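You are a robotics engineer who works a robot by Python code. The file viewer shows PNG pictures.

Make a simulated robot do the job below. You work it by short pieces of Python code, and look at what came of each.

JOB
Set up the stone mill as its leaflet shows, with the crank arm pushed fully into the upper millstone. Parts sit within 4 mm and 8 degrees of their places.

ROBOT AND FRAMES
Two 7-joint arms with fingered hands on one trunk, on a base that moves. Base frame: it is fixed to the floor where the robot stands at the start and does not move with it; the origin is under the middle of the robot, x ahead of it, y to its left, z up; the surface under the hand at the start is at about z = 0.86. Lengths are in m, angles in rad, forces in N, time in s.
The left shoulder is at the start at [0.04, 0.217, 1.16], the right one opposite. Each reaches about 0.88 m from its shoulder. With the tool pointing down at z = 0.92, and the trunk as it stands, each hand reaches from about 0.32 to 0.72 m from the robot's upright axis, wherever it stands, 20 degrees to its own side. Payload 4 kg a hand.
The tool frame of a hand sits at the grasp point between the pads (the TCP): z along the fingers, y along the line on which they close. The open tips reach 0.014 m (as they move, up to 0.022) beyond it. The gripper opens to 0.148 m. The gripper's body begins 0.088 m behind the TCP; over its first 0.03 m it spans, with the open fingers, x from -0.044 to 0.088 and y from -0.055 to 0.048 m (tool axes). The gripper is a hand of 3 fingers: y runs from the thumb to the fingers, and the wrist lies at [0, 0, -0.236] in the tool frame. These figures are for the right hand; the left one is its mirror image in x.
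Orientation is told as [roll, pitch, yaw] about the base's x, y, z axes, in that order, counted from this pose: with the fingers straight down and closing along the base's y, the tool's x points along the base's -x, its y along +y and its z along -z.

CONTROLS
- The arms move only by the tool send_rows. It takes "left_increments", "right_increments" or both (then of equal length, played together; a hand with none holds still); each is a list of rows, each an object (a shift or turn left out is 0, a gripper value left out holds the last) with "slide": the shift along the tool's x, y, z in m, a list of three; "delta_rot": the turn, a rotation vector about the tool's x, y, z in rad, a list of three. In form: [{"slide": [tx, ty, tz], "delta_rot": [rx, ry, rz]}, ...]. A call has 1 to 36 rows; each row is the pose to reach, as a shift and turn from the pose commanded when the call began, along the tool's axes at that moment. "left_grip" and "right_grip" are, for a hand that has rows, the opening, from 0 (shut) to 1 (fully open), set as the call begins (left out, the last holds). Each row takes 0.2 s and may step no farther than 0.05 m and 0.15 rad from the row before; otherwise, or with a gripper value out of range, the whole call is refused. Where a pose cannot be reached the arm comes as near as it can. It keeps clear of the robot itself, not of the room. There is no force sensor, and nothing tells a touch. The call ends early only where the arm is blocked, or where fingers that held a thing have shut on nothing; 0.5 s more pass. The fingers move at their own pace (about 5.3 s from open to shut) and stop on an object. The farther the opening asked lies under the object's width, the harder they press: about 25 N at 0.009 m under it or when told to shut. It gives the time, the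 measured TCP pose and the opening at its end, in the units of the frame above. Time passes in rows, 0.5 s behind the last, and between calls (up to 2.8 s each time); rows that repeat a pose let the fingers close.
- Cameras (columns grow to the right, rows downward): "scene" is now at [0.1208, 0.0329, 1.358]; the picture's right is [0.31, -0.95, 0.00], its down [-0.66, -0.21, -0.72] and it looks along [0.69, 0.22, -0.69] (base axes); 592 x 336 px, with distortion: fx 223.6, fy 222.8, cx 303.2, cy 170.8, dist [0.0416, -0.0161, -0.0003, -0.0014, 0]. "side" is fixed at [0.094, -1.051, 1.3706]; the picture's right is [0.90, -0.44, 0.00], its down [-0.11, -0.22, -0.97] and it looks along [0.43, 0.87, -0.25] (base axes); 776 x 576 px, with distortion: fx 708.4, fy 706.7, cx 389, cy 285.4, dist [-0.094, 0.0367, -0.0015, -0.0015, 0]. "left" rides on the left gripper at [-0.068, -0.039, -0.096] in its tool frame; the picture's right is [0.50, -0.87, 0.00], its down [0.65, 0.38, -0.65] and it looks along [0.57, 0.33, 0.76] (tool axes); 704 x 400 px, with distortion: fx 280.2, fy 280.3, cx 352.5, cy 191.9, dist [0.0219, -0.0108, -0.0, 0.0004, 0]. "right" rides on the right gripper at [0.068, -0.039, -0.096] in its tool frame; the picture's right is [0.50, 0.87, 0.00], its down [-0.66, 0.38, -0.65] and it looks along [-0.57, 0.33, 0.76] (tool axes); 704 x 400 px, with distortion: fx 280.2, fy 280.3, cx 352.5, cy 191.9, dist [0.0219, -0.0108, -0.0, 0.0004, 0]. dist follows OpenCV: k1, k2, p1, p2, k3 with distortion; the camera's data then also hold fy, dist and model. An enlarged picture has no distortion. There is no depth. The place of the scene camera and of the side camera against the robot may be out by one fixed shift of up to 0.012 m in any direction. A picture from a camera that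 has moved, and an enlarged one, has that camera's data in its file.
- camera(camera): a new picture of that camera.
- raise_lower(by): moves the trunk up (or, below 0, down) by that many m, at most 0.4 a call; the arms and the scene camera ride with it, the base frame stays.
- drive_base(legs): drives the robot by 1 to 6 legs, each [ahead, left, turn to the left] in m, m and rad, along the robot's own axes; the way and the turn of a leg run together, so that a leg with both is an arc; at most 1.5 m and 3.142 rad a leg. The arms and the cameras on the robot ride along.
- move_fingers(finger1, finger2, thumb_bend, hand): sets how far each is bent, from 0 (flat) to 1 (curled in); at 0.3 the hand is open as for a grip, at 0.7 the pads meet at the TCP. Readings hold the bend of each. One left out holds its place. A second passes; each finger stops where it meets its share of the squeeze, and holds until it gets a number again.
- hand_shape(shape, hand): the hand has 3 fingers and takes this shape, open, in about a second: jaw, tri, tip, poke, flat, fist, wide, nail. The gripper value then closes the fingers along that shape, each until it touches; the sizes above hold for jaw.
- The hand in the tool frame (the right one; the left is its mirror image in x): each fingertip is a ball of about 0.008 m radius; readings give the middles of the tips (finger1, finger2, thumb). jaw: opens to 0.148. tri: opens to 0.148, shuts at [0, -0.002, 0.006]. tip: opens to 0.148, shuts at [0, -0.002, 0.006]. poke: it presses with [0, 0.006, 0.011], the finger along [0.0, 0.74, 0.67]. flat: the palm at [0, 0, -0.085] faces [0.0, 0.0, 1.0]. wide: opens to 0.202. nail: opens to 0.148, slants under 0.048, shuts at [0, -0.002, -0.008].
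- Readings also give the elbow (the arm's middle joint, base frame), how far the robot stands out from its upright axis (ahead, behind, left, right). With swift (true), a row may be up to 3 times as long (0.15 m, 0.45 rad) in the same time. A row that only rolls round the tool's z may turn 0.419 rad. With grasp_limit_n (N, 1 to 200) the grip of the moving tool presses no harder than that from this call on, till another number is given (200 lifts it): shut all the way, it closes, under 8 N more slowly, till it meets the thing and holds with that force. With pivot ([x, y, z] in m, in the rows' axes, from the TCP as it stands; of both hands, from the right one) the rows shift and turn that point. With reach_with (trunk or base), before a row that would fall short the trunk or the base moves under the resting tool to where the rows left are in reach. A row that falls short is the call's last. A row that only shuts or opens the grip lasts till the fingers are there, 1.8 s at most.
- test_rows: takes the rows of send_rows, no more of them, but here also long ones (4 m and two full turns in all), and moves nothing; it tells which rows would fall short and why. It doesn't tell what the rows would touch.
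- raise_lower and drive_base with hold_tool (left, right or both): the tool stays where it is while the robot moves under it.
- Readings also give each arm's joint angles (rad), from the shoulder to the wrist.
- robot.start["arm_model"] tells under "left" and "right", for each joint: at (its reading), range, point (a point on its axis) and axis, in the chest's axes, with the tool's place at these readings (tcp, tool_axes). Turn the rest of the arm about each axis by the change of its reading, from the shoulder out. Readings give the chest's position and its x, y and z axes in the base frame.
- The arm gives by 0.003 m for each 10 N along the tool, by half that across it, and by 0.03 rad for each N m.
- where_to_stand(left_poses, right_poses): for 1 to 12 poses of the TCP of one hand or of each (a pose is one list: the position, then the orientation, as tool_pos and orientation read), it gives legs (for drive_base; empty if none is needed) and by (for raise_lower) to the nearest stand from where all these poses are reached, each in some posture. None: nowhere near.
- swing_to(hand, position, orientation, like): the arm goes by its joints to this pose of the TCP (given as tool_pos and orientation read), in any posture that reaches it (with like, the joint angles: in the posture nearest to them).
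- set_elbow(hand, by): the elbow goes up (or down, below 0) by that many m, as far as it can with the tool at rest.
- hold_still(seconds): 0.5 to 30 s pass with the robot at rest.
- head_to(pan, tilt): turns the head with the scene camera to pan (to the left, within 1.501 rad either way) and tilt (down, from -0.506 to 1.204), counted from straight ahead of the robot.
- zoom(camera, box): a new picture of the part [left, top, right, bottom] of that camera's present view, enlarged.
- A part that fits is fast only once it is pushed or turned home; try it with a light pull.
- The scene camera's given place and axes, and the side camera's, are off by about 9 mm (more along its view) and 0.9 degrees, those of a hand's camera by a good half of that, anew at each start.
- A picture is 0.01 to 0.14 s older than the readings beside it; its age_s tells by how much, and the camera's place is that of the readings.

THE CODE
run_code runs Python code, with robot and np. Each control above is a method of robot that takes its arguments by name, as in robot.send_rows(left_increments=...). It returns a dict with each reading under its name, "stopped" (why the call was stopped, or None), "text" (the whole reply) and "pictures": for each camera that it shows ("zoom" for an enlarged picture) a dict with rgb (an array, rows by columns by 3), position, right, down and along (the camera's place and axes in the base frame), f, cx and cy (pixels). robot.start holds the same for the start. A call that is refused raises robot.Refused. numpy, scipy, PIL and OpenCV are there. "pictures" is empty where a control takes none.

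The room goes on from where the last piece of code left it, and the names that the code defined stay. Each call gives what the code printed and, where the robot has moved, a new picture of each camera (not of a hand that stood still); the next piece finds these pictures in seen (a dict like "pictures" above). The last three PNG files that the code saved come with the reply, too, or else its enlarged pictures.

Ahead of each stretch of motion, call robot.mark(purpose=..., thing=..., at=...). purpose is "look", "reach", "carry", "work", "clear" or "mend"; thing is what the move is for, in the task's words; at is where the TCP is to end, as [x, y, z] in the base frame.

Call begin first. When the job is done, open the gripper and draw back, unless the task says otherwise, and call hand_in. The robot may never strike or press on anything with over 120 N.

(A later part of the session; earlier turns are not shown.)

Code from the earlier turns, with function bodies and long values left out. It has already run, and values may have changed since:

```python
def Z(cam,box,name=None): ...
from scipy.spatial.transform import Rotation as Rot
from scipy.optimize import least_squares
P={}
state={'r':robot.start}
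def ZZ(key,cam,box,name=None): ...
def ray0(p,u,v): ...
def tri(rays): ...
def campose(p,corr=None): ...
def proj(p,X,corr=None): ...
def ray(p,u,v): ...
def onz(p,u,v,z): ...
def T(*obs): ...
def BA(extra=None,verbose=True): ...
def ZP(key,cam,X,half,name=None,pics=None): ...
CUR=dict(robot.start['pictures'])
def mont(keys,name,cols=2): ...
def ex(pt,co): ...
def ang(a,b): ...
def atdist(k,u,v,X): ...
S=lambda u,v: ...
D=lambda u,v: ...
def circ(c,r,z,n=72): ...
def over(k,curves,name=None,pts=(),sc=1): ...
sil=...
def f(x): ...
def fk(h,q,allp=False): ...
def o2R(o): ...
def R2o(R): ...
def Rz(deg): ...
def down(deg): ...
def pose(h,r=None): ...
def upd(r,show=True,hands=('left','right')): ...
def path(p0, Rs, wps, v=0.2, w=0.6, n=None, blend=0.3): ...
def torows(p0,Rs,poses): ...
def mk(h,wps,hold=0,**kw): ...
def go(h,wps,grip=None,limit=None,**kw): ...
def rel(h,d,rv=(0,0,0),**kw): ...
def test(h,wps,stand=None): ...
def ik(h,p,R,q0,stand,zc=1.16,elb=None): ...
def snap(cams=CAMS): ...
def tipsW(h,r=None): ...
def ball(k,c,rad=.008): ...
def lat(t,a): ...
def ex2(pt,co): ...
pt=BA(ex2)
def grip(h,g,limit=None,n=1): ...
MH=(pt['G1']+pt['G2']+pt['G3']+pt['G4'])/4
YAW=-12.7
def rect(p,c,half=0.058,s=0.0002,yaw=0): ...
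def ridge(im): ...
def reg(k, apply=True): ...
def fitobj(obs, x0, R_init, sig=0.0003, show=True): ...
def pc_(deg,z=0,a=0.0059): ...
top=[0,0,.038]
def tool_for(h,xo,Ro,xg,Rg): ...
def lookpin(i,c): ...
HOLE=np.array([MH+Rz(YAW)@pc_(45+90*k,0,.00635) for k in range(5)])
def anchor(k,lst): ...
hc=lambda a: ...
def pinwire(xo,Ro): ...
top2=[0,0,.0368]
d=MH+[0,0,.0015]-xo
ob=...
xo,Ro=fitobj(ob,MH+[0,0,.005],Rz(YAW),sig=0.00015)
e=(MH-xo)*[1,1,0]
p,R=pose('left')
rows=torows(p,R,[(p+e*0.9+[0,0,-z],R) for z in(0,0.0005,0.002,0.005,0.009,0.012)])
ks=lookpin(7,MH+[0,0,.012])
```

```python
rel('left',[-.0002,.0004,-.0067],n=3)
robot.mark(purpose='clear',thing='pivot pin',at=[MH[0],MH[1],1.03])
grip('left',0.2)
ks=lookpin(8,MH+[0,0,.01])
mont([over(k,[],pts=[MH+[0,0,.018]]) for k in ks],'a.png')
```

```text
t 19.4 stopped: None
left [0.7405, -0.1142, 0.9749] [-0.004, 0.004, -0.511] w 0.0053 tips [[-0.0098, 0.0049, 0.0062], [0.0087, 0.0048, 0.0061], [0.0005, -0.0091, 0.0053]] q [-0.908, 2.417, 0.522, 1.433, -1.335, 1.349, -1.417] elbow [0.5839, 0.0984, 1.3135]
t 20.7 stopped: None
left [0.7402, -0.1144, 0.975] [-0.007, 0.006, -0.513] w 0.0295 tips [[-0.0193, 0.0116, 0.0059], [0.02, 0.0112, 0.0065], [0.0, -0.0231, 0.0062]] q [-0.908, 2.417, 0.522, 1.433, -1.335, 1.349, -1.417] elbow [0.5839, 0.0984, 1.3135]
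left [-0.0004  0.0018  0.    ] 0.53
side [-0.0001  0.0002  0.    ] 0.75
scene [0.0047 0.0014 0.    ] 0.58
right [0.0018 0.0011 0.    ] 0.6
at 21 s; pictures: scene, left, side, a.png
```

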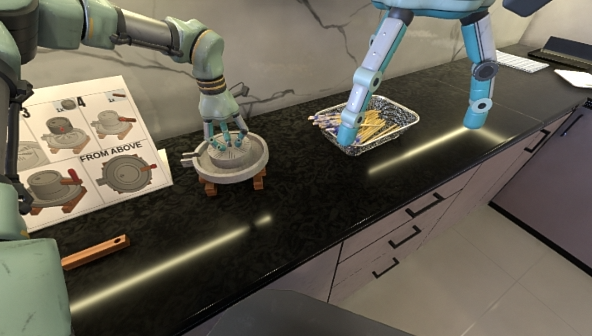

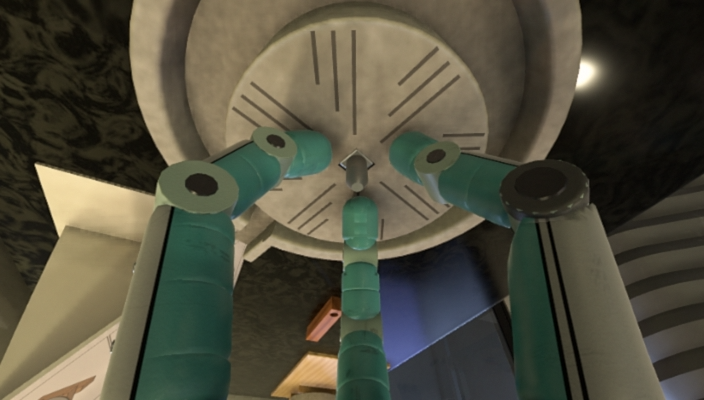

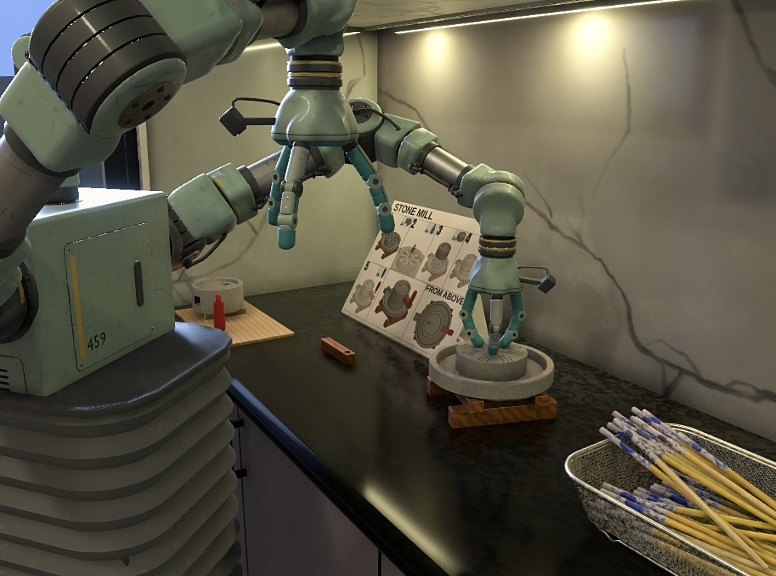

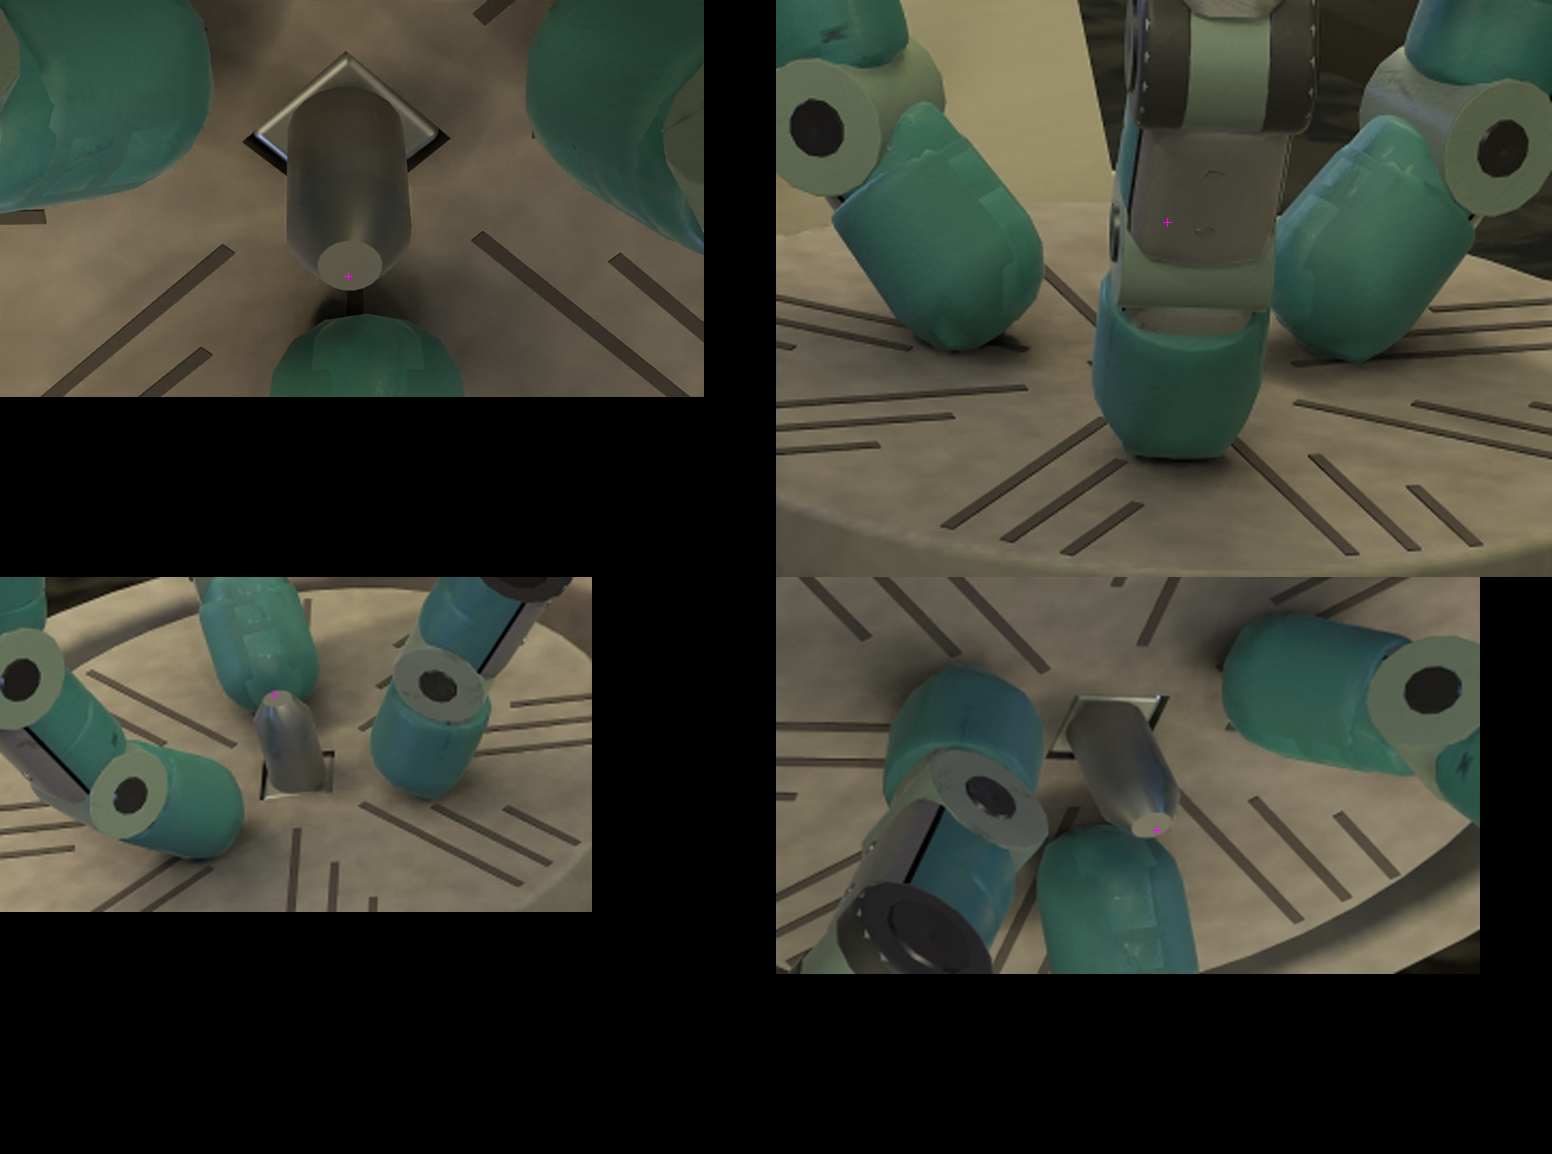

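```python
def f(x):
    out=[]
    for o_ in sil[:6]:
        o,d=ray(*o_);d2=d[:2]/np.linalg.norm(d[:2]);w=x[:2]-o[:2]
        out.append(abs(w[0]*d2[1]-w[1]*d2[0])-x[2])
    return out
s=least_squares(f,[.434,.576,.06]);ST=s.x;print(ST,s.fun)
sm=(pt['S1']+pt['S2']+pt['S3']+pt['S4'])/4
print('socket dir',np.degrees(np.arctan2(*(sm-pt['feed'])[1::-1])),np.degrees(np.arctan2(*(sm[:2]-ST[:2])[::-1])),sm,np.linalg.norm(pt['feed'][:2]-ST[:2]))
for ps in (0,10,20):
    test('left',[([MH[0],MH[1],1.01],down(-29)),([.69,.0,1.05],down(-20)),([.59,.3,1.05],down(ps-10)),([ST[0],ST[1],1.01],down(ps)),([ST[0],ST[1],.92],down(ps)),([ST[0],ST[1],1.02],down(ps)),([.59,.3,1.06],down(ps+25)),([.69,0,1.06],down(ps+45)),([MH[0],MH[1],1.04],down(ps+51)),([MH[0],MH[1],1.0],down(ps+51))])
```

```text
[0.4364 0.5813 0.06  ] [ 0.0002  0.0002  0.0002  0.0001 -0.0004 -0.0003]
socket dir -153.87471533845226 -152.10758856947913 [0.383  0.553  0.9119] 0.02534452666135166
every row is in reach
left fingertips at the last pose, as now bent (base frame): [[0.743, -0.092, 0.994], [0.718, -0.123, 0.994], [0.757, -0.129, 0.994]]
every row is in reach
left fingertips at the last pose, as now bent (base frame): [[0.739, -0.092, 0.994], [0.72, -0.127, 0.994], [0.76, -0.126, 0.994]]
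every row is in reach
left fingertips at the last pose, as now bent (base frame): [[0.735, -0.092, 0.994], [0.723, -0.13, 0.994], [0.761, -0.122, 0.994]]
at 21 s; pictures: scene, side
```

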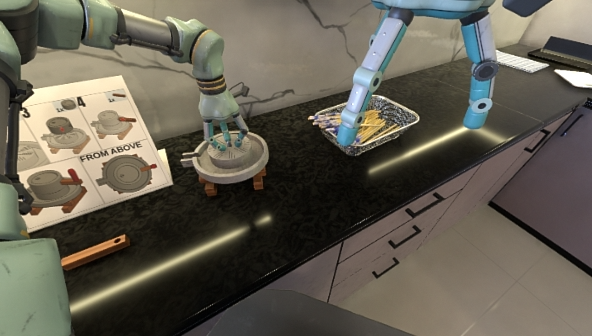

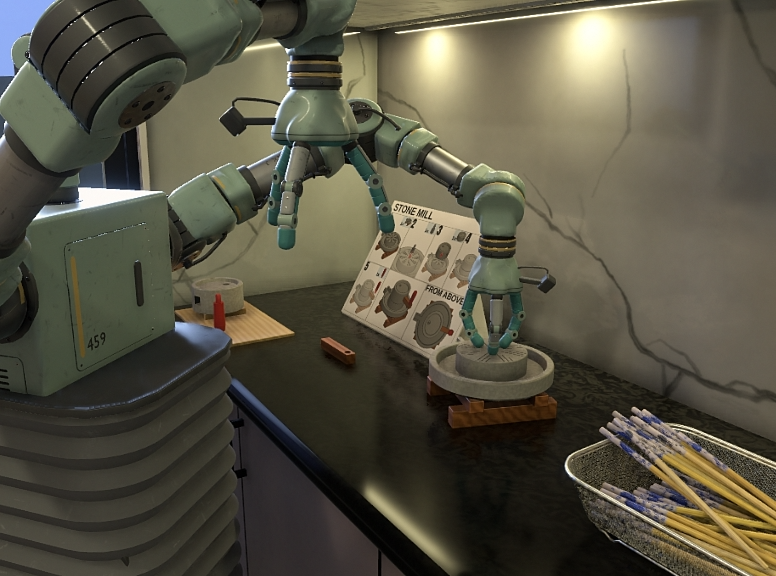

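```python
p,R=pose('left')
robot.mark(purpose='reach',thing='upper millstone',at=[ST[0],ST[1],0.92])
go('left',[(p+[0,0,.035],R),([.69,.0,1.045],down(-22)),([.59,.3,1.045],down(-3)),([ST[0]+.01,ST[1]-.02,1.005],down(10)),([ST[0],ST[1],.972],down(10))],grip=1.0,limit=200,v=0.2)
snap()
c=np.array([ST[0],ST[1],.92])
ZP('l_s1','left',c,125);ZP('d_s1','side',c+[0,0,.03],50);ZP('d_p9','side',MH,20)
cs=[circ(ST,ST[2],.882),circ(ST,ST[2]-.001,.941)]
mont([over('l_s1',cs,pts=[pt['feed']]),over('d_s1',cs+[ball('d_s1',t) for t in tipsW('left')]),over('d_p9',[HOLE],pts=[MH+[0,0,.018]])],'a.png')
```

```text
t 26.2 stopped: None
left [0.4358, 0.5815, 0.9735] [-0.002, 0.001, 0.173] w 0.1476 tips [[-0.0712, 0.0406, 0.0058], [0.0713, 0.0406, 0.0059], [-0.0002, -0.082, 0.0055]] q [1.578, 2.566, -1.386, 1.456, -2.368, 2.19, -2.543] elbow [0.1907, 0.4529, 1.1625]
at 26 s; pictures: scene, left, side, a.png
```

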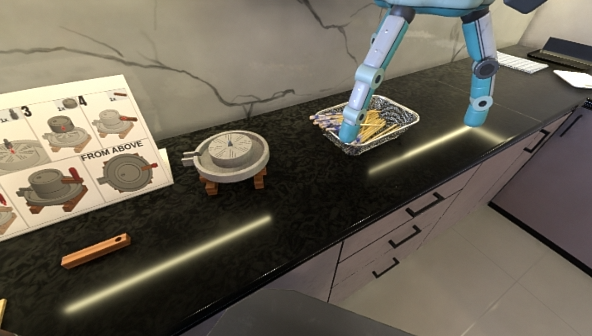

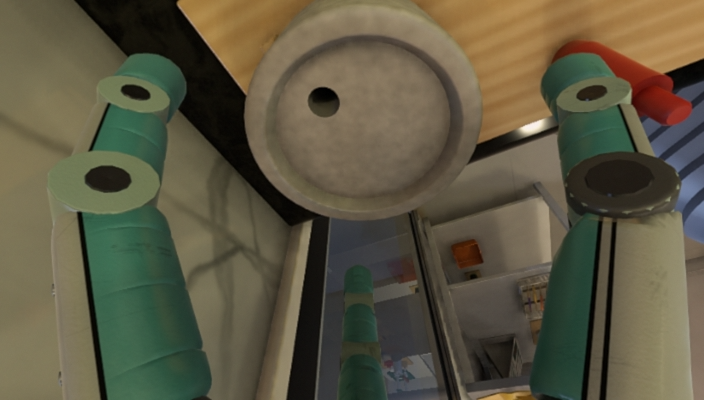

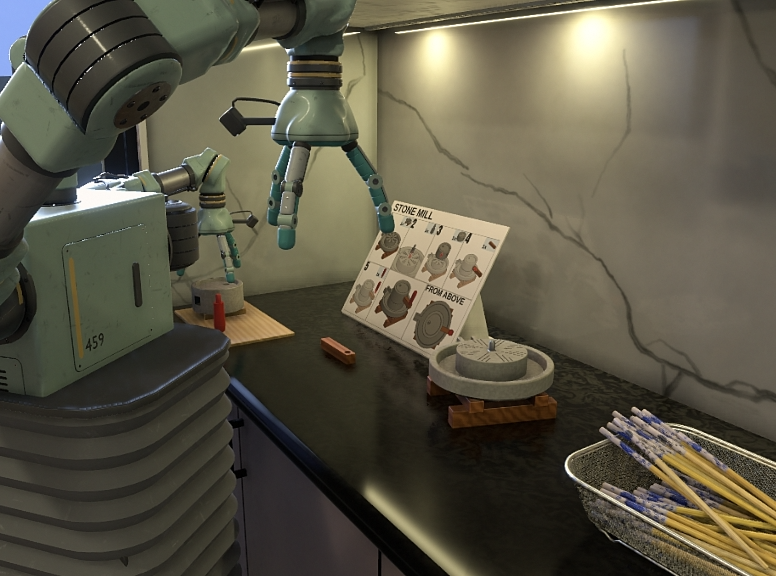

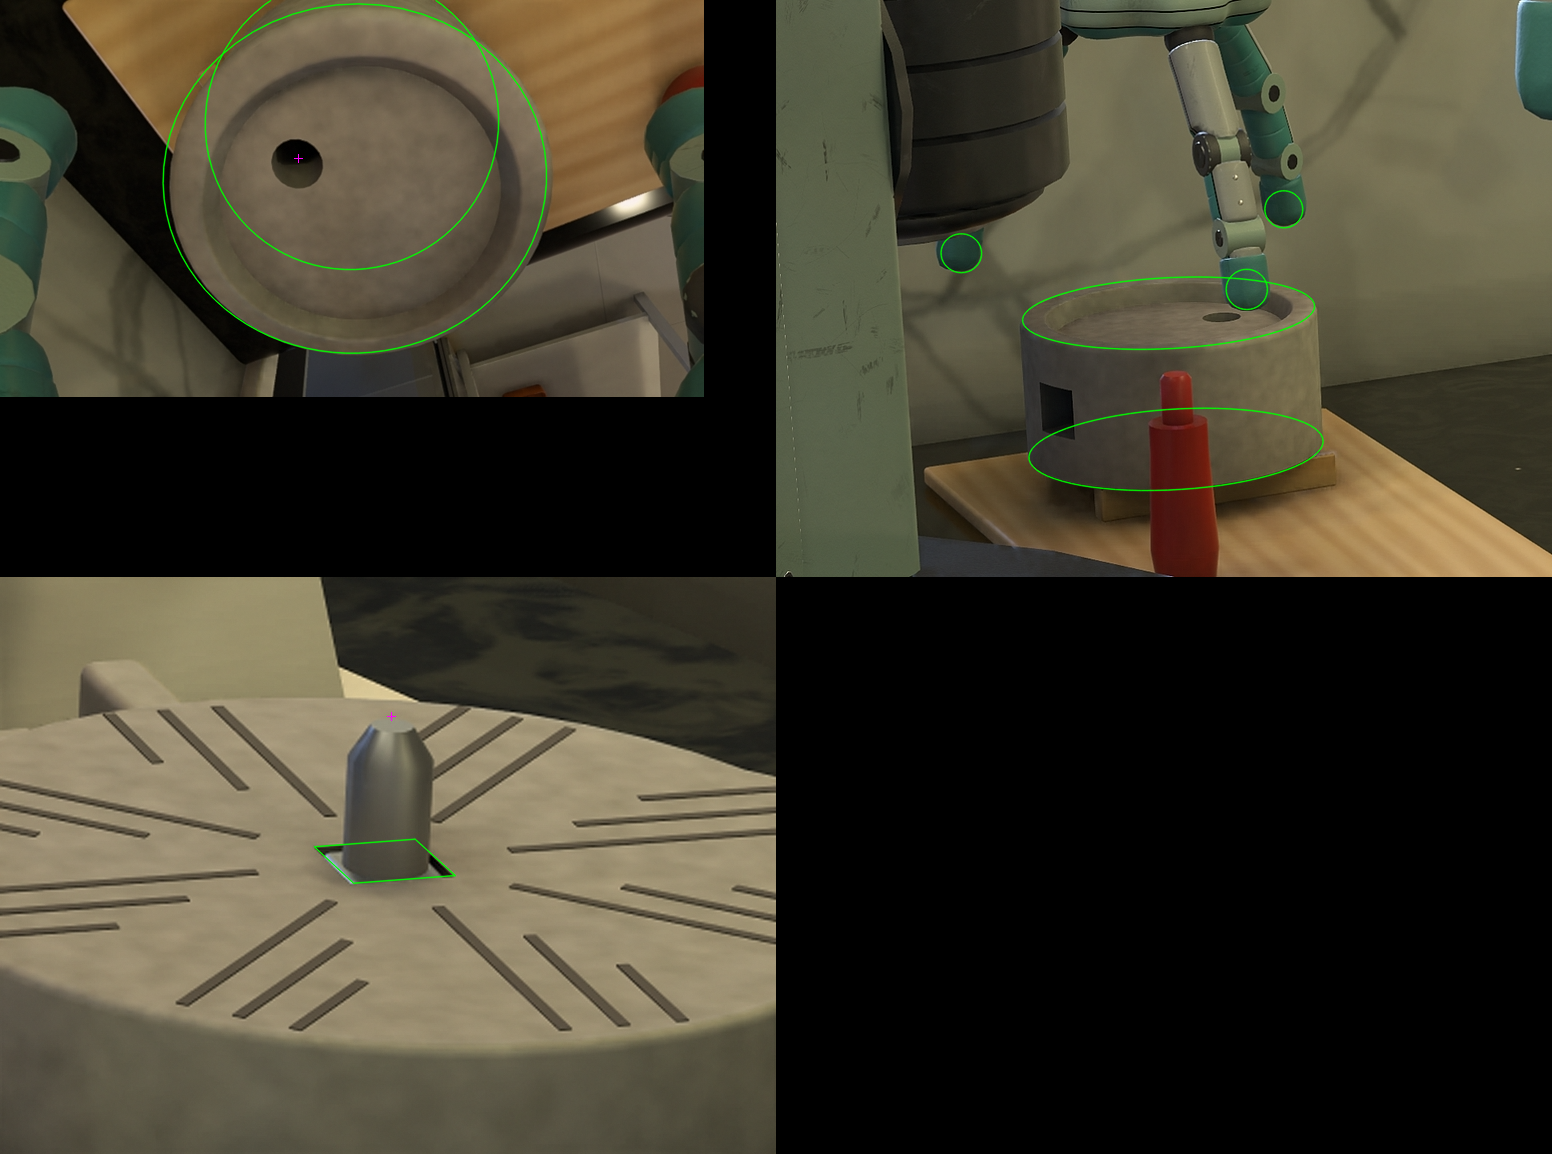

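```python
ps=10
wp=[([ST[0],ST[1],.922],down(ps)),([ST[0],ST[1],1.0],down(ps)),([ST[0]+.05,ST[1]-.06,1.04],down(ps+5)),([.59,.3,1.05],down(ps+25)),([.69,0,1.05],down(ps+45)),([MH[0],MH[1],1.035],down(ps+51)),([MH[0],MH[1],1.0],down(ps+51))]
test('left',wp)
rows=mk('left',wp,v=0.2);print(len(rows));print(robot.test_rows(left_increments=rows)['text'])
print(state['r']['text'])
```

```text
every row is in reach
left fingertips at the last pose, as now bent (base frame): [[0.74, -0.033, 0.991], [0.671, -0.157, 0.991], [0.813, -0.154, 0.991]]
28
every row is in reach
left fingertips at the last pose, as now bent (base frame): [[0.74, -0.033, 0.991], [0.671, -0.157, 0.991], [0.813, -0.154, 0.991]]
time: 26.2
left_tool_pos: [0.4358, 0.5815, 0.9735]
left_orientation: [-0.002, 0.001, 0.173]
left_width: 0.1476
left_shape: jaw
left_bend: [0.3, 0.3, 0.3]
left_fingertips: [[-0.0712, 0.0406, 0.0058], [0.0713, 0.0406, 0.0059], [-0.0002, -0.082, 0.0055]]
left_joint angles: [1.578, 2.566, -1.386, 1.456, -2.368, 2.19, -2.543]
left_elbow: [0.1907, 0.4529, 1.1625]
right_tool_pos: [0.3681, -0.2894, 1.2274]
right_orientation: [0.0, 0.003, -0.741]
right_width: 0.1478
right_shape: jaw
right_bend: [0.3, 0.3, 0.3]
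right_fingertips: [[0.0711, 0.0414, 0.0057], [-0.0712, 0.0405, 0.0061], [0.0002, -0.0822, 0.0063]]
right_joint angles: [2.286, 0.182, -1.543, 1.513, -1.628, 2.176, 2.215]
right_elbow: [0.1423, -0.4409, 1.3986]
left joints allow a turn about the tool's z of: [0.349, -5.76]
trunk travel left (down, up): [-0.33, 0.175]
robot x, y, heading: [0.0752, -0.04, -0.741]
stands out: [0.465, 0.317, 0.792, 0.309]
chest position: [0.0809, -0.0395, 1.1574]
chest axes: [[0.739, -0.6737, -0.0012], [0.6737, 0.739, -0.0022], [0.0024, 0.0008, 1.0]]
head pan, tilt: [0.312, 0.757]
at 26 s; pictures: scene, side
```

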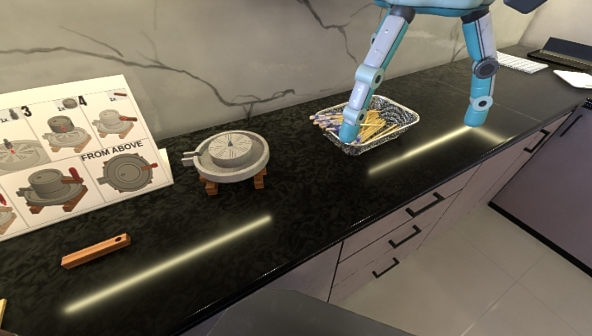

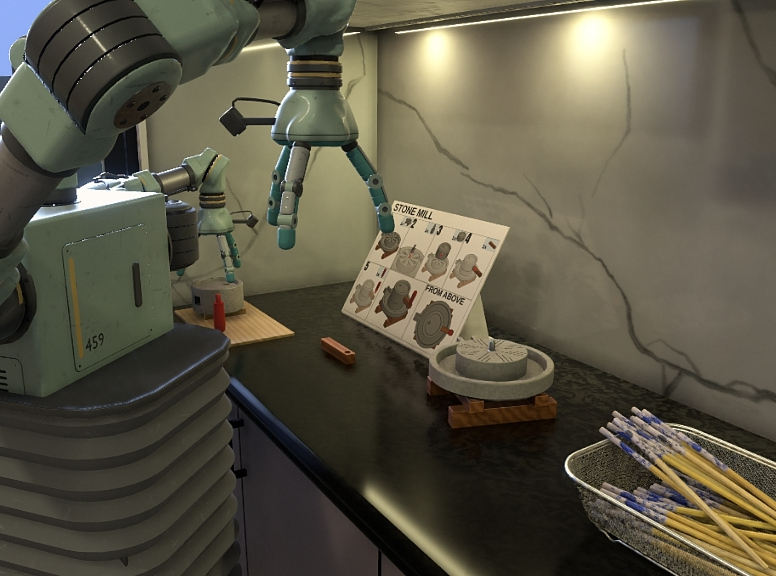

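```python
go('left',[([ST[0]-.0008,ST[1]-.0005,.923],down(10))],v=0.08)
r=grip('left',0)
snap()
ZP('d_s2','side',c+[0,0,.02],45)
mont([over('d_s2',cs+[ball('d_s2',t) for t in tipsW('left')])],'a.png',cols=1)
```

```text
t 28.3 stopped: None
left [0.4357, 0.5807, 0.923] [0.0, 0.001, 0.173] w 0.1476 tips [[-0.0712, 0.0406, 0.0058], [0.0713, 0.0406, 0.0059], [-0.0002, -0.082, 0.0055]] q [1.796, 2.564, -1.422, 1.475, -2.627, 2.292, -2.625] elbow [0.1996, 0.4473, 1.0988]
t 30.4 stopped: None
left [0.4359, 0.5811, 0.9234] [0.0, 0.001, 0.173] w 0.1118 tips [[-0.0546, 0.0314, 0.0061], [0.0561, 0.0326, 0.006], [-0.0002, -0.0658, 0.0066]] q [1.796, 2.562, -1.422, 1.473, -2.627, 2.292, -2.625] elbow [0.1951, 0.4476, 1.0996]
at 30 s; pictures: scene, left, side, a.png
```

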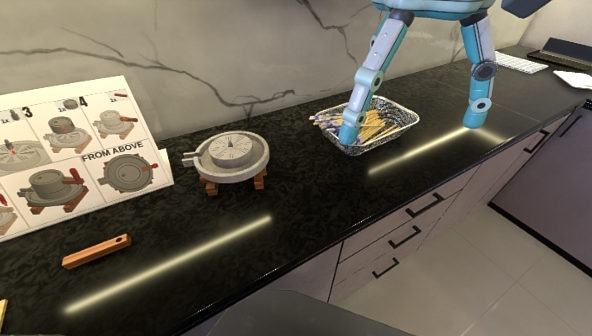

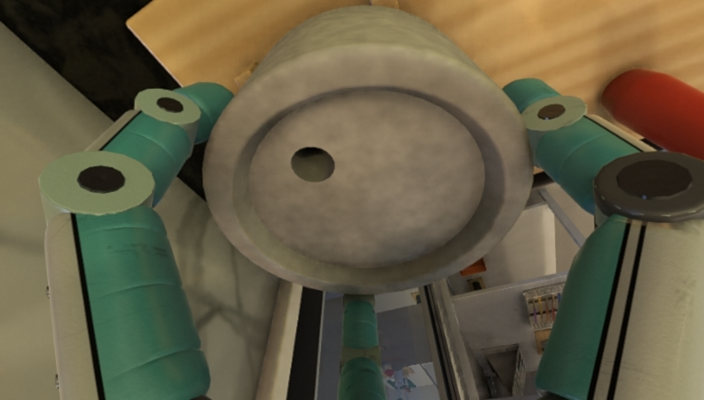

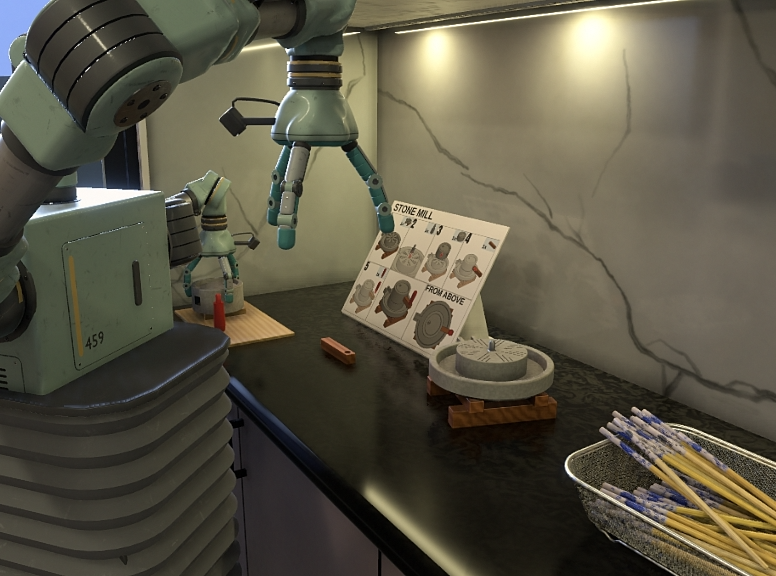

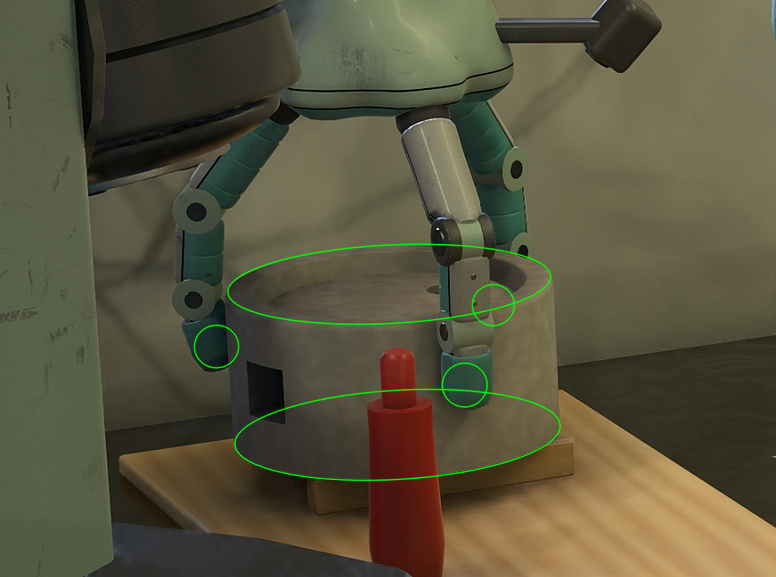

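```python
L0=CUR['left']['rgb'].copy()
robot.mark(purpose='carry',thing='upper millstone',at=[MH[0],MH[1],1.002])
rel('left',[0,0,.04],v=0.05)
snap()
ZP('d_s3','side',c+[0,0,.04],45)
mont([over('d_s3',[x+[0,0,.04] for x in cs]),(L0//2+CUR['left']['rgb']//2)],'a.png')
```

```text
t 33.4 stopped: None
left [0.4347, 0.581, 0.9633] [0.0, 0.001, 0.173] w 0.1113 tips [[-0.0546, 0.0314, 0.0061], [0.0561, 0.0326, 0.006], [-0.0002, -0.0658, 0.0066]] q [1.641, 2.566, -1.374, 1.478, -2.466, 2.255, -2.573] elbow [0.1889, 0.4547, 1.1395]
at 33 s; pictures: scene, left, side, a.png
```

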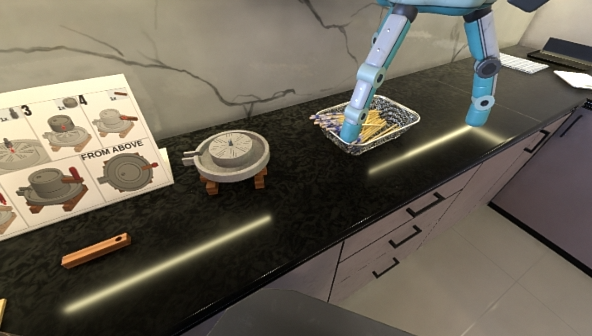

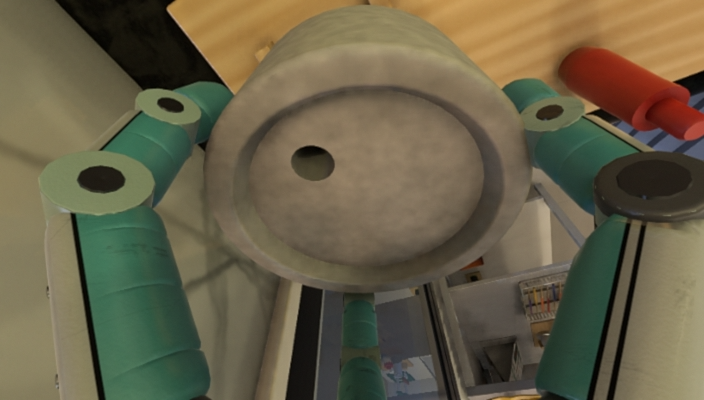

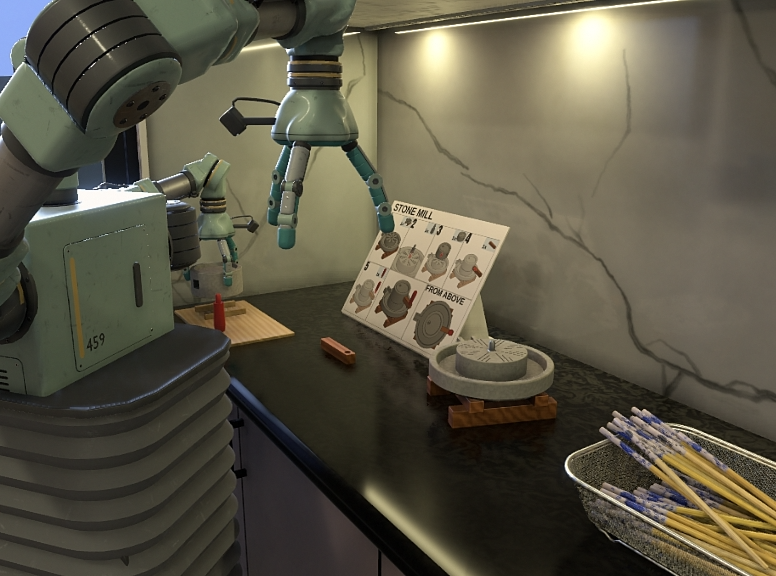

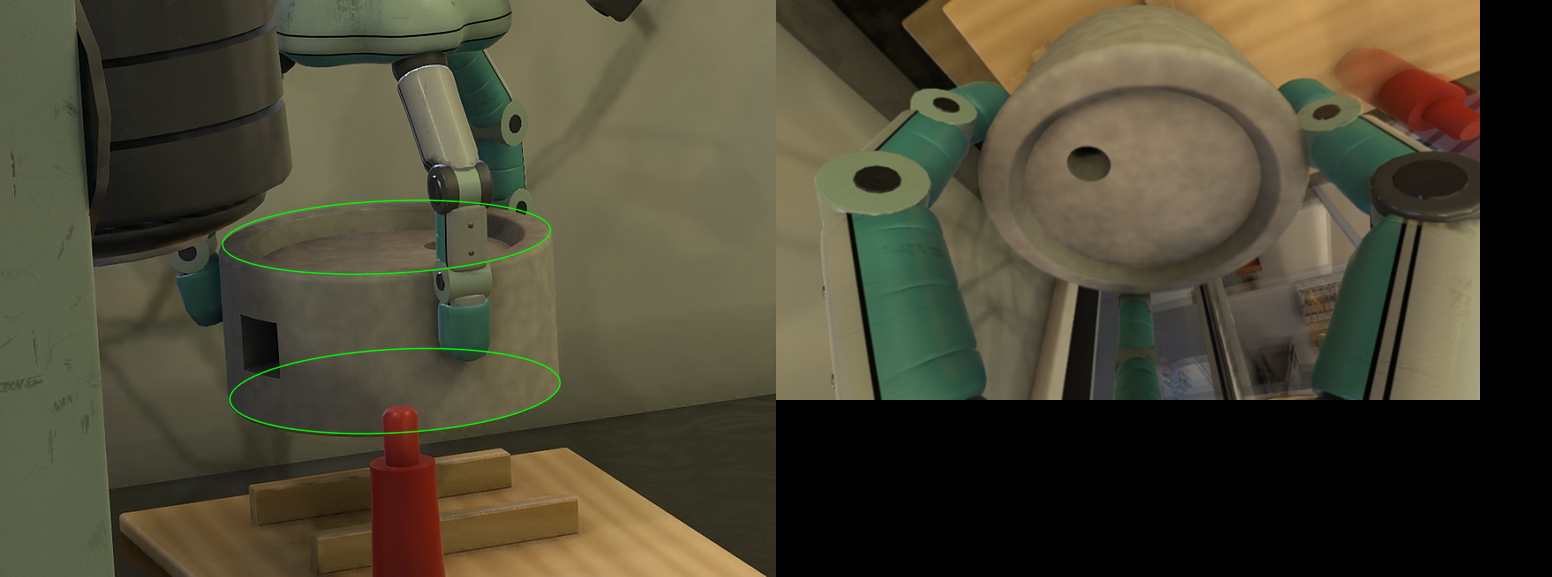

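```python
ps=10;pf=ps+(YAW-90+153.7)
wp=[([ST[0]+.005,ST[1]-.002,1.005],down(ps+1)),([ST[0]+.055,ST[1]-.06,1.045],down(ps+6)),([.60,.3,1.055],down(ps+25)),([.70,0,1.055],down(ps+45)),([MH[0]-.003,MH[1]+.008,1.046],down(pf)),([MH[0],MH[1],1.03],down(pf))]
rows=mk('left',wp,v=0.15);print(len(rows));t=robot.test_rows(left_increments=rows)['text'];print(t)
assert t.startswith('every row')
upd(robot.send_rows(left_increments=rows),hands=('left',))
snap()
c=MH+[0,0,.035]
ZP('d_s4','side',c,50);ZP('s_s4','scene',c,30);ZP('r_s4','right',c,56);ZZ('l_s4','left',[100,0,620,295])
mont(['d_s4','s_s4','r_s4','l_s4'],'a.png')
```

```text
31
every row is in reach
left fingertips at the last pose, as now bent (base frame): [[0.742, -0.052, 1.021], [0.688, -0.148, 1.021], [0.801, -0.146, 1.021]]
t 40.8 stopped: None
left [0.7421, -0.115, 1.0255] [0.0, -0.004, 1.065] w 0.1113 tips [[-0.0546, 0.0314, 0.0061], [0.0547, 0.0331, 0.0059], [-0.0002, -0.0658, 0.0066]] q [1.667, 0.915, -1.37, 1.398, -2.443, 2.349, -0.154] elbow [0.6166, 0.1304, 1.1891]
at 41 s; pictures: scene, left, side, a.png
```

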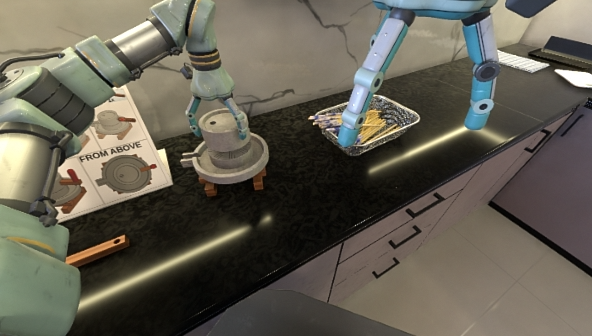

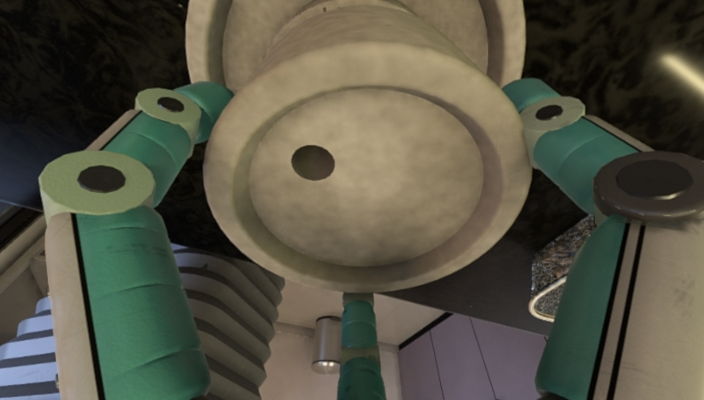

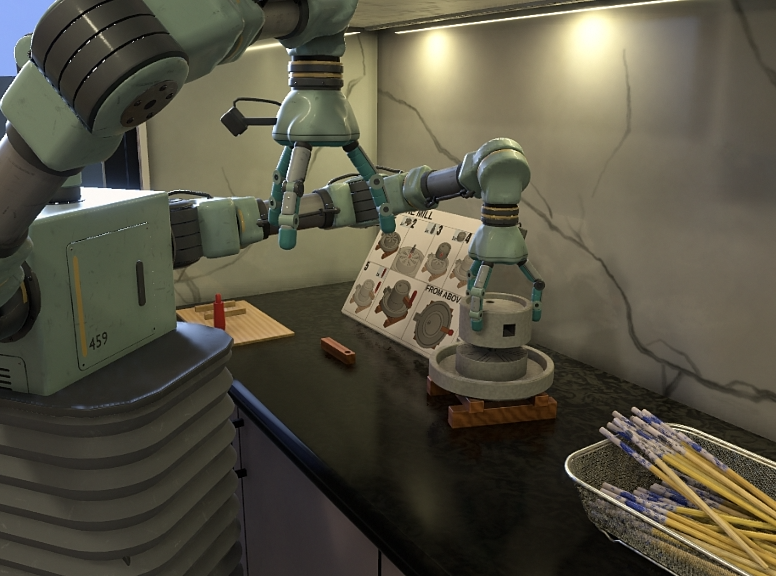

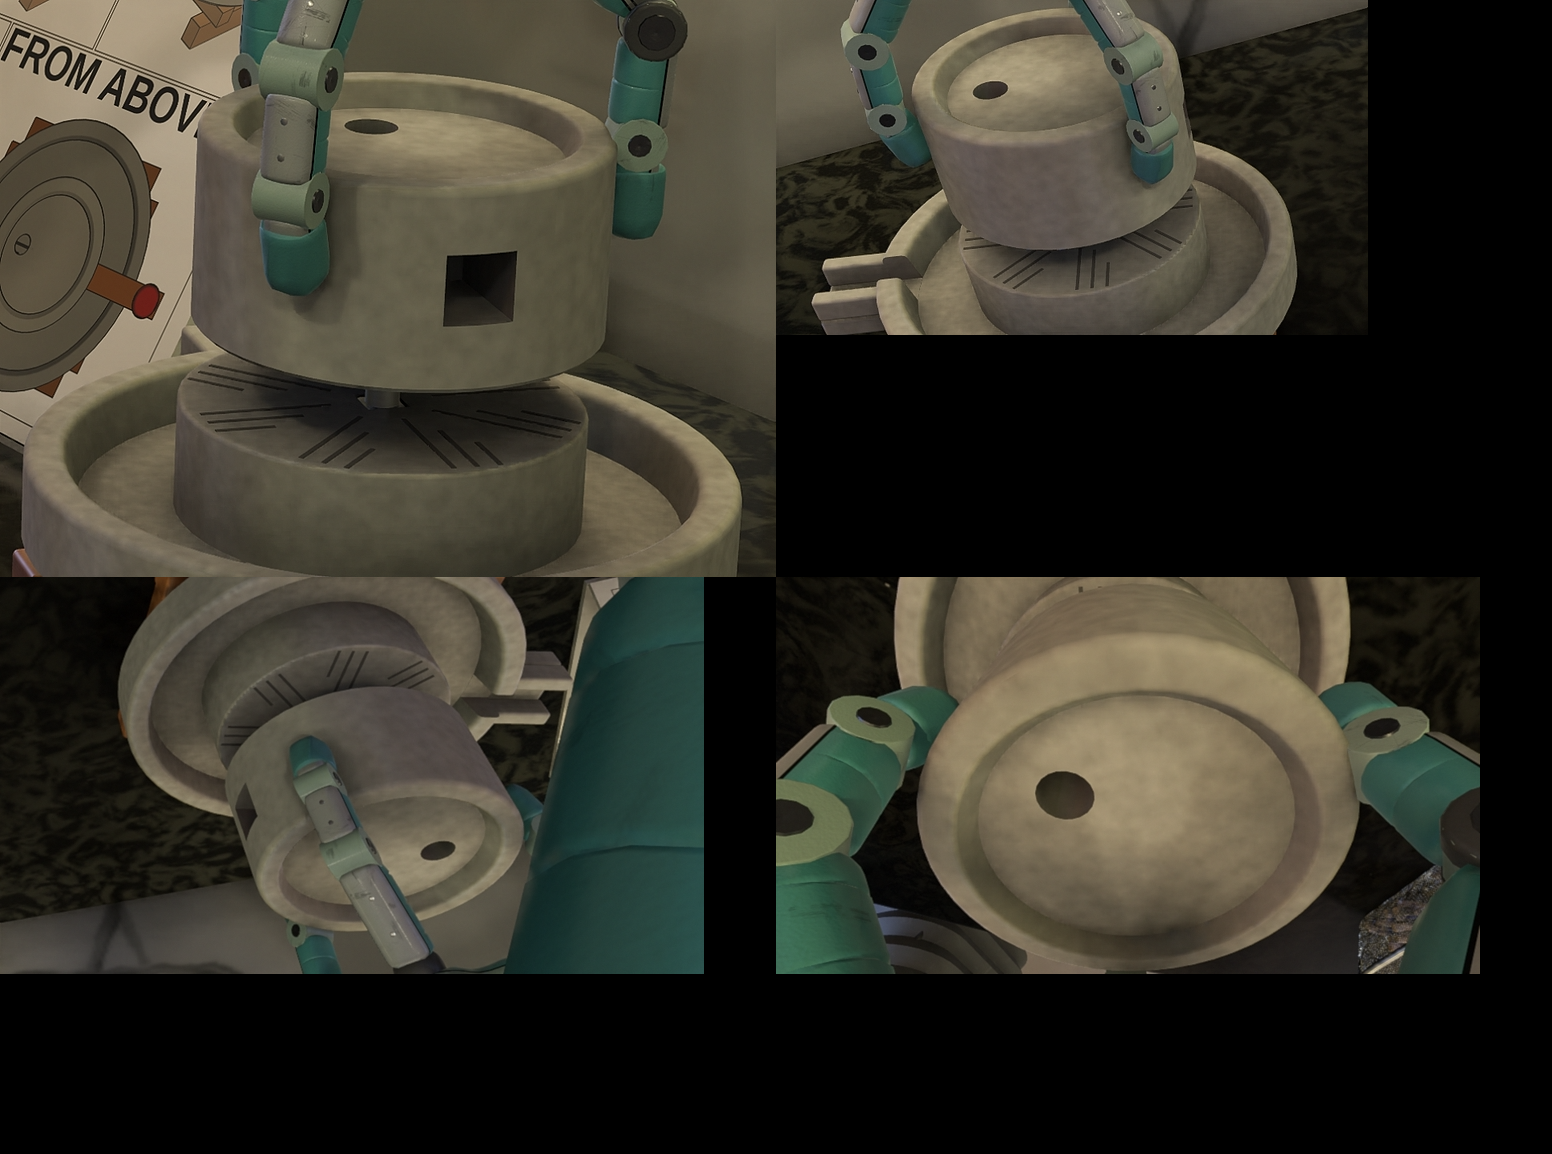

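```python
for k in('d_s4','s_s4','r_s4'):print(k,reg(k))
print(T(('d_s4',371,127),('s_s4',214,90),('r_s4',438,273.5)))
FEED=[-.0253,0,.0527];sq=.0104;SZ=.031
SOCK=[[.059,-sq,SZ+sq],[.059,sq,SZ+sq],[.059,sq,SZ-sq],[.059,-sq,SZ-sq]]
def fitstone(obs,sils,x0,yaw0,tilt=0.01):
    def f(x):
        Ro=Rot.from_rotvec(x[3:6]).as_matrix()@Rz(yaw0);res=[]
        for k,m,u,v in obs: res+=list((proj(P[k],x[:3]+Ro@np.array(m))-[u,v])/1.5)
        for k,u,v in sils:
            o,d=ray(k,u,v);n=np.cross(d,Ro[:,2]);n/=np.linalg.norm(n);res.append((abs((x[:3]-o)@n)-.06)/(1.5*np.linalg.norm(x[:3]-o)/P[k]['f']))
        return np.r_[res,x[3:5]/tilt]
    s=least_squares(f,np.r_[x0,0,0,0],x_scale=.001,loss='soft_l1',f_scale=2)
    Ro=Rot.from_rotvec(s.x[3:6]).as_matrix()@Rz(yaw0)
    print('off',s.x[:3]-MH,'rpy',Rot.from_matrix(Ro).as_euler('xyz',degrees=True),'z',Ro[:,2],'res',np.round(s.fun*1.5,1));return s.x[:3],Ro
def stonewire(xo,Ro):
    W=lambda m:xo+np.array(m)@Ro.T
    return [W(circ([0,0],.06,.002)),W(circ([0,0],.059,.06)),W(circ(FEED,.0075,FEED[2])),W(SOCK+SOCK[:1])]
ob=[('d_s4',FEED,371,127),('s_s4',FEED,214,90),('r_s4',FEED,438,273.5)]+[('d_s4',m,*uv) for m,uv in zip(SOCK,[(447,256),(517,251),(513,322),(443,326)])]
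xo,Ro=fitstone(ob,[('d_s4',192,310),('d_s4',197,160),('d_s4',608,335),('d_s4',613,245),('s_s4',165,195),('s_s4',420,172),('r_s4',226,208),('r_s4',490,175)],MH+[0,0,.02],YAW-90)
mont([over(k,stonewire(xo,Ro)+[circ(MH,.06,MH[2]-.002)]) for k in('d_s4','s_s4','r_s4','l_s4')],'a.png')
```

```text
d_s4 (array([-0.0001,  0.0003,  0.    ]), 0.6174034476280212)
s_s4 (array([0.0047, 0.0016, 0.    ]), 0.32681095600128174)
r_s4 (array([0.0021, 0.0013, 0.    ]), 0.24280041456222534)
(array([ 0.7487, -0.0916,  1.0365]), array([0.0001, 0.0001, 0.0002]))
off [ 0.0038 -0.001   0.0233] rpy [   0.5042    0.4265 -102.8984] z [-0.0102 -0.0053  0.9999] res [ 2.3  1.1 -0.2 -0.  -1.  -0.4 -0.2 -0.4  0.1 -0.6  0.3 -0.9  0.4  0.6  0.2 -0.2  2.4  2.   0.   1.5 -0.4  3.1  0.8 -1.5]
at 41 s; pictures: a.png
```

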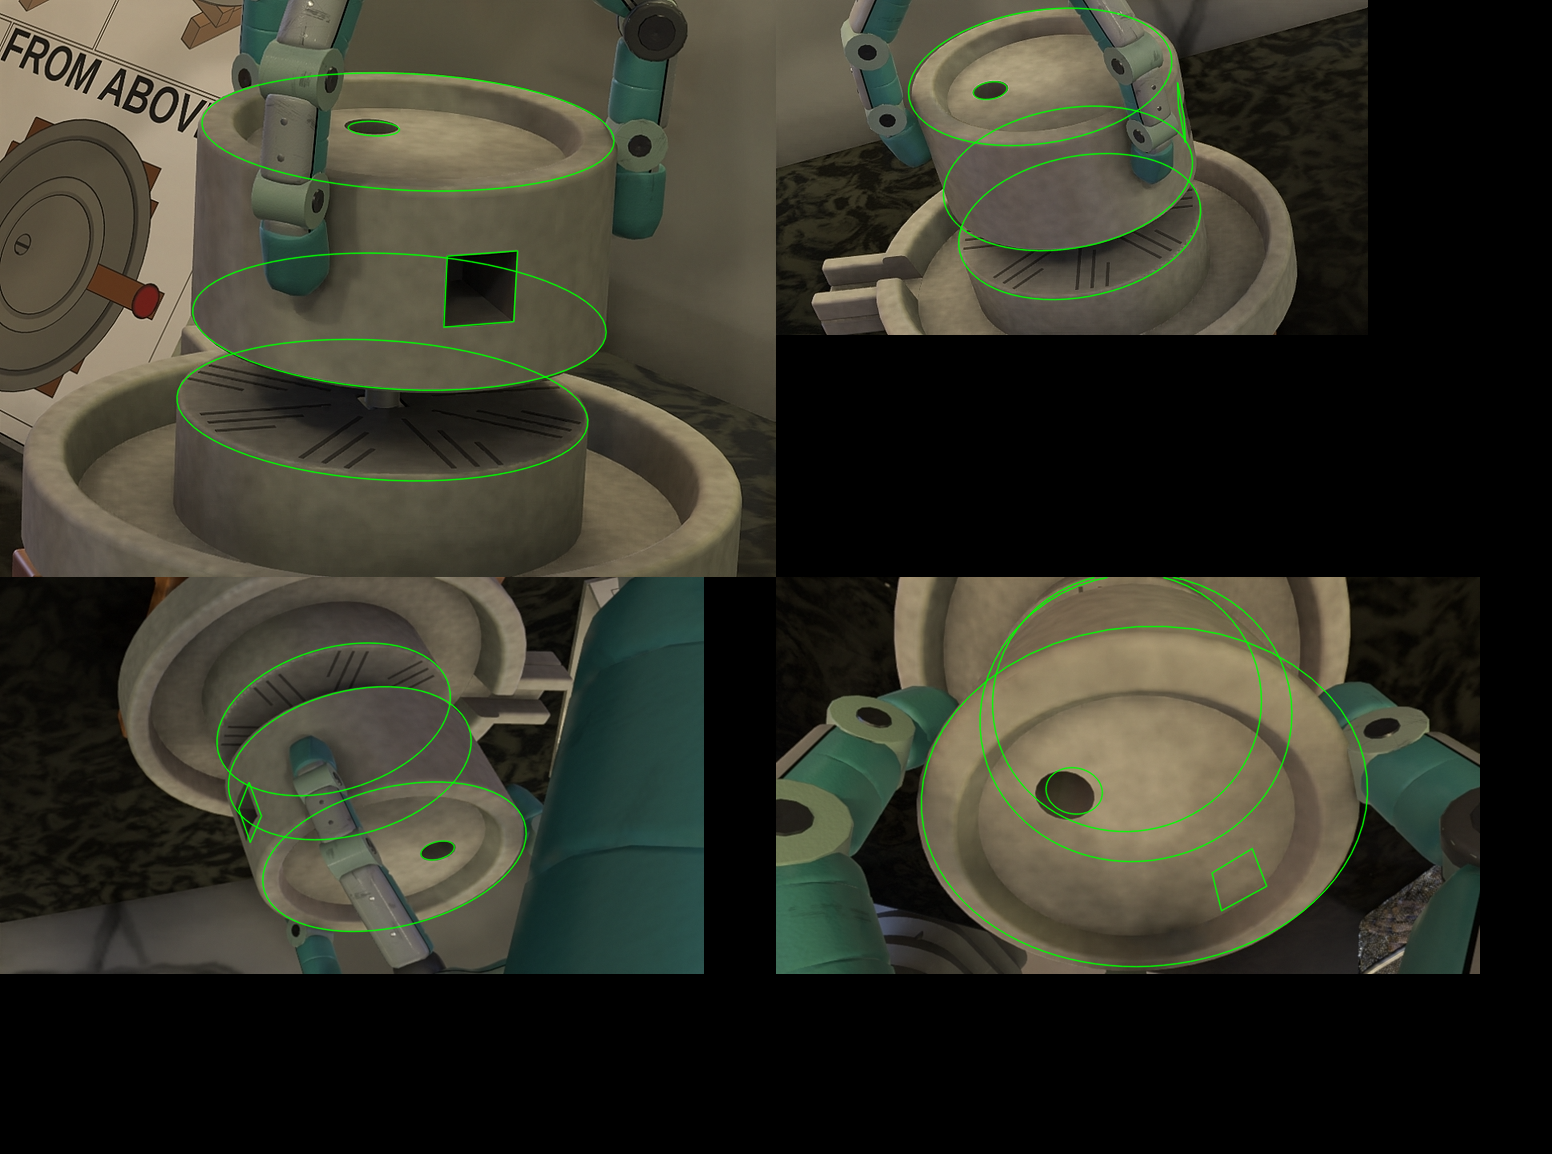

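```python
p,R=pose('left');e=np.array([-.0037,.001,0])
rows=torows(p,R,[(p+e*a+[0,0,-z],R) for a,z in((.5,.001),(1,.002),(1,.004),(1,.007),(1,.010),(1,.013))])
upd(robot.send_rows(left_increments=rows),hands=('left',))
snap()
ZP('d_s5','side',c,50);ZP('s_s5','scene',c,30);ZP('r_s5','right',c,56);ZZ('l_s5','left',[100,0,620,295])
for k in 'dsr':P[k+'_s5']['position']=P[k+'_s4']['position']
mont([over(k,stonewire(xo+e+[0,0,-.013],Ro)) for k in('d_s5','s_s5','r_s5','l_s5')],'a.png')
```

```text
t 42.3 stopped: None
left [0.7387, -0.1136, 1.0135] [0.0, -0.004, 1.065] w 0.1113 tips [[-0.0546, 0.0314, 0.0061], [0.056, 0.0319, 0.0056], [-0.0002, -0.0658, 0.0066]] q [1.632, 0.925, -1.353, 1.424, -2.438, 2.323, -0.122] elbow [0.6143, 0.1307, 1.1816]
at 42 s; pictures: scene, left, side, a.png
```

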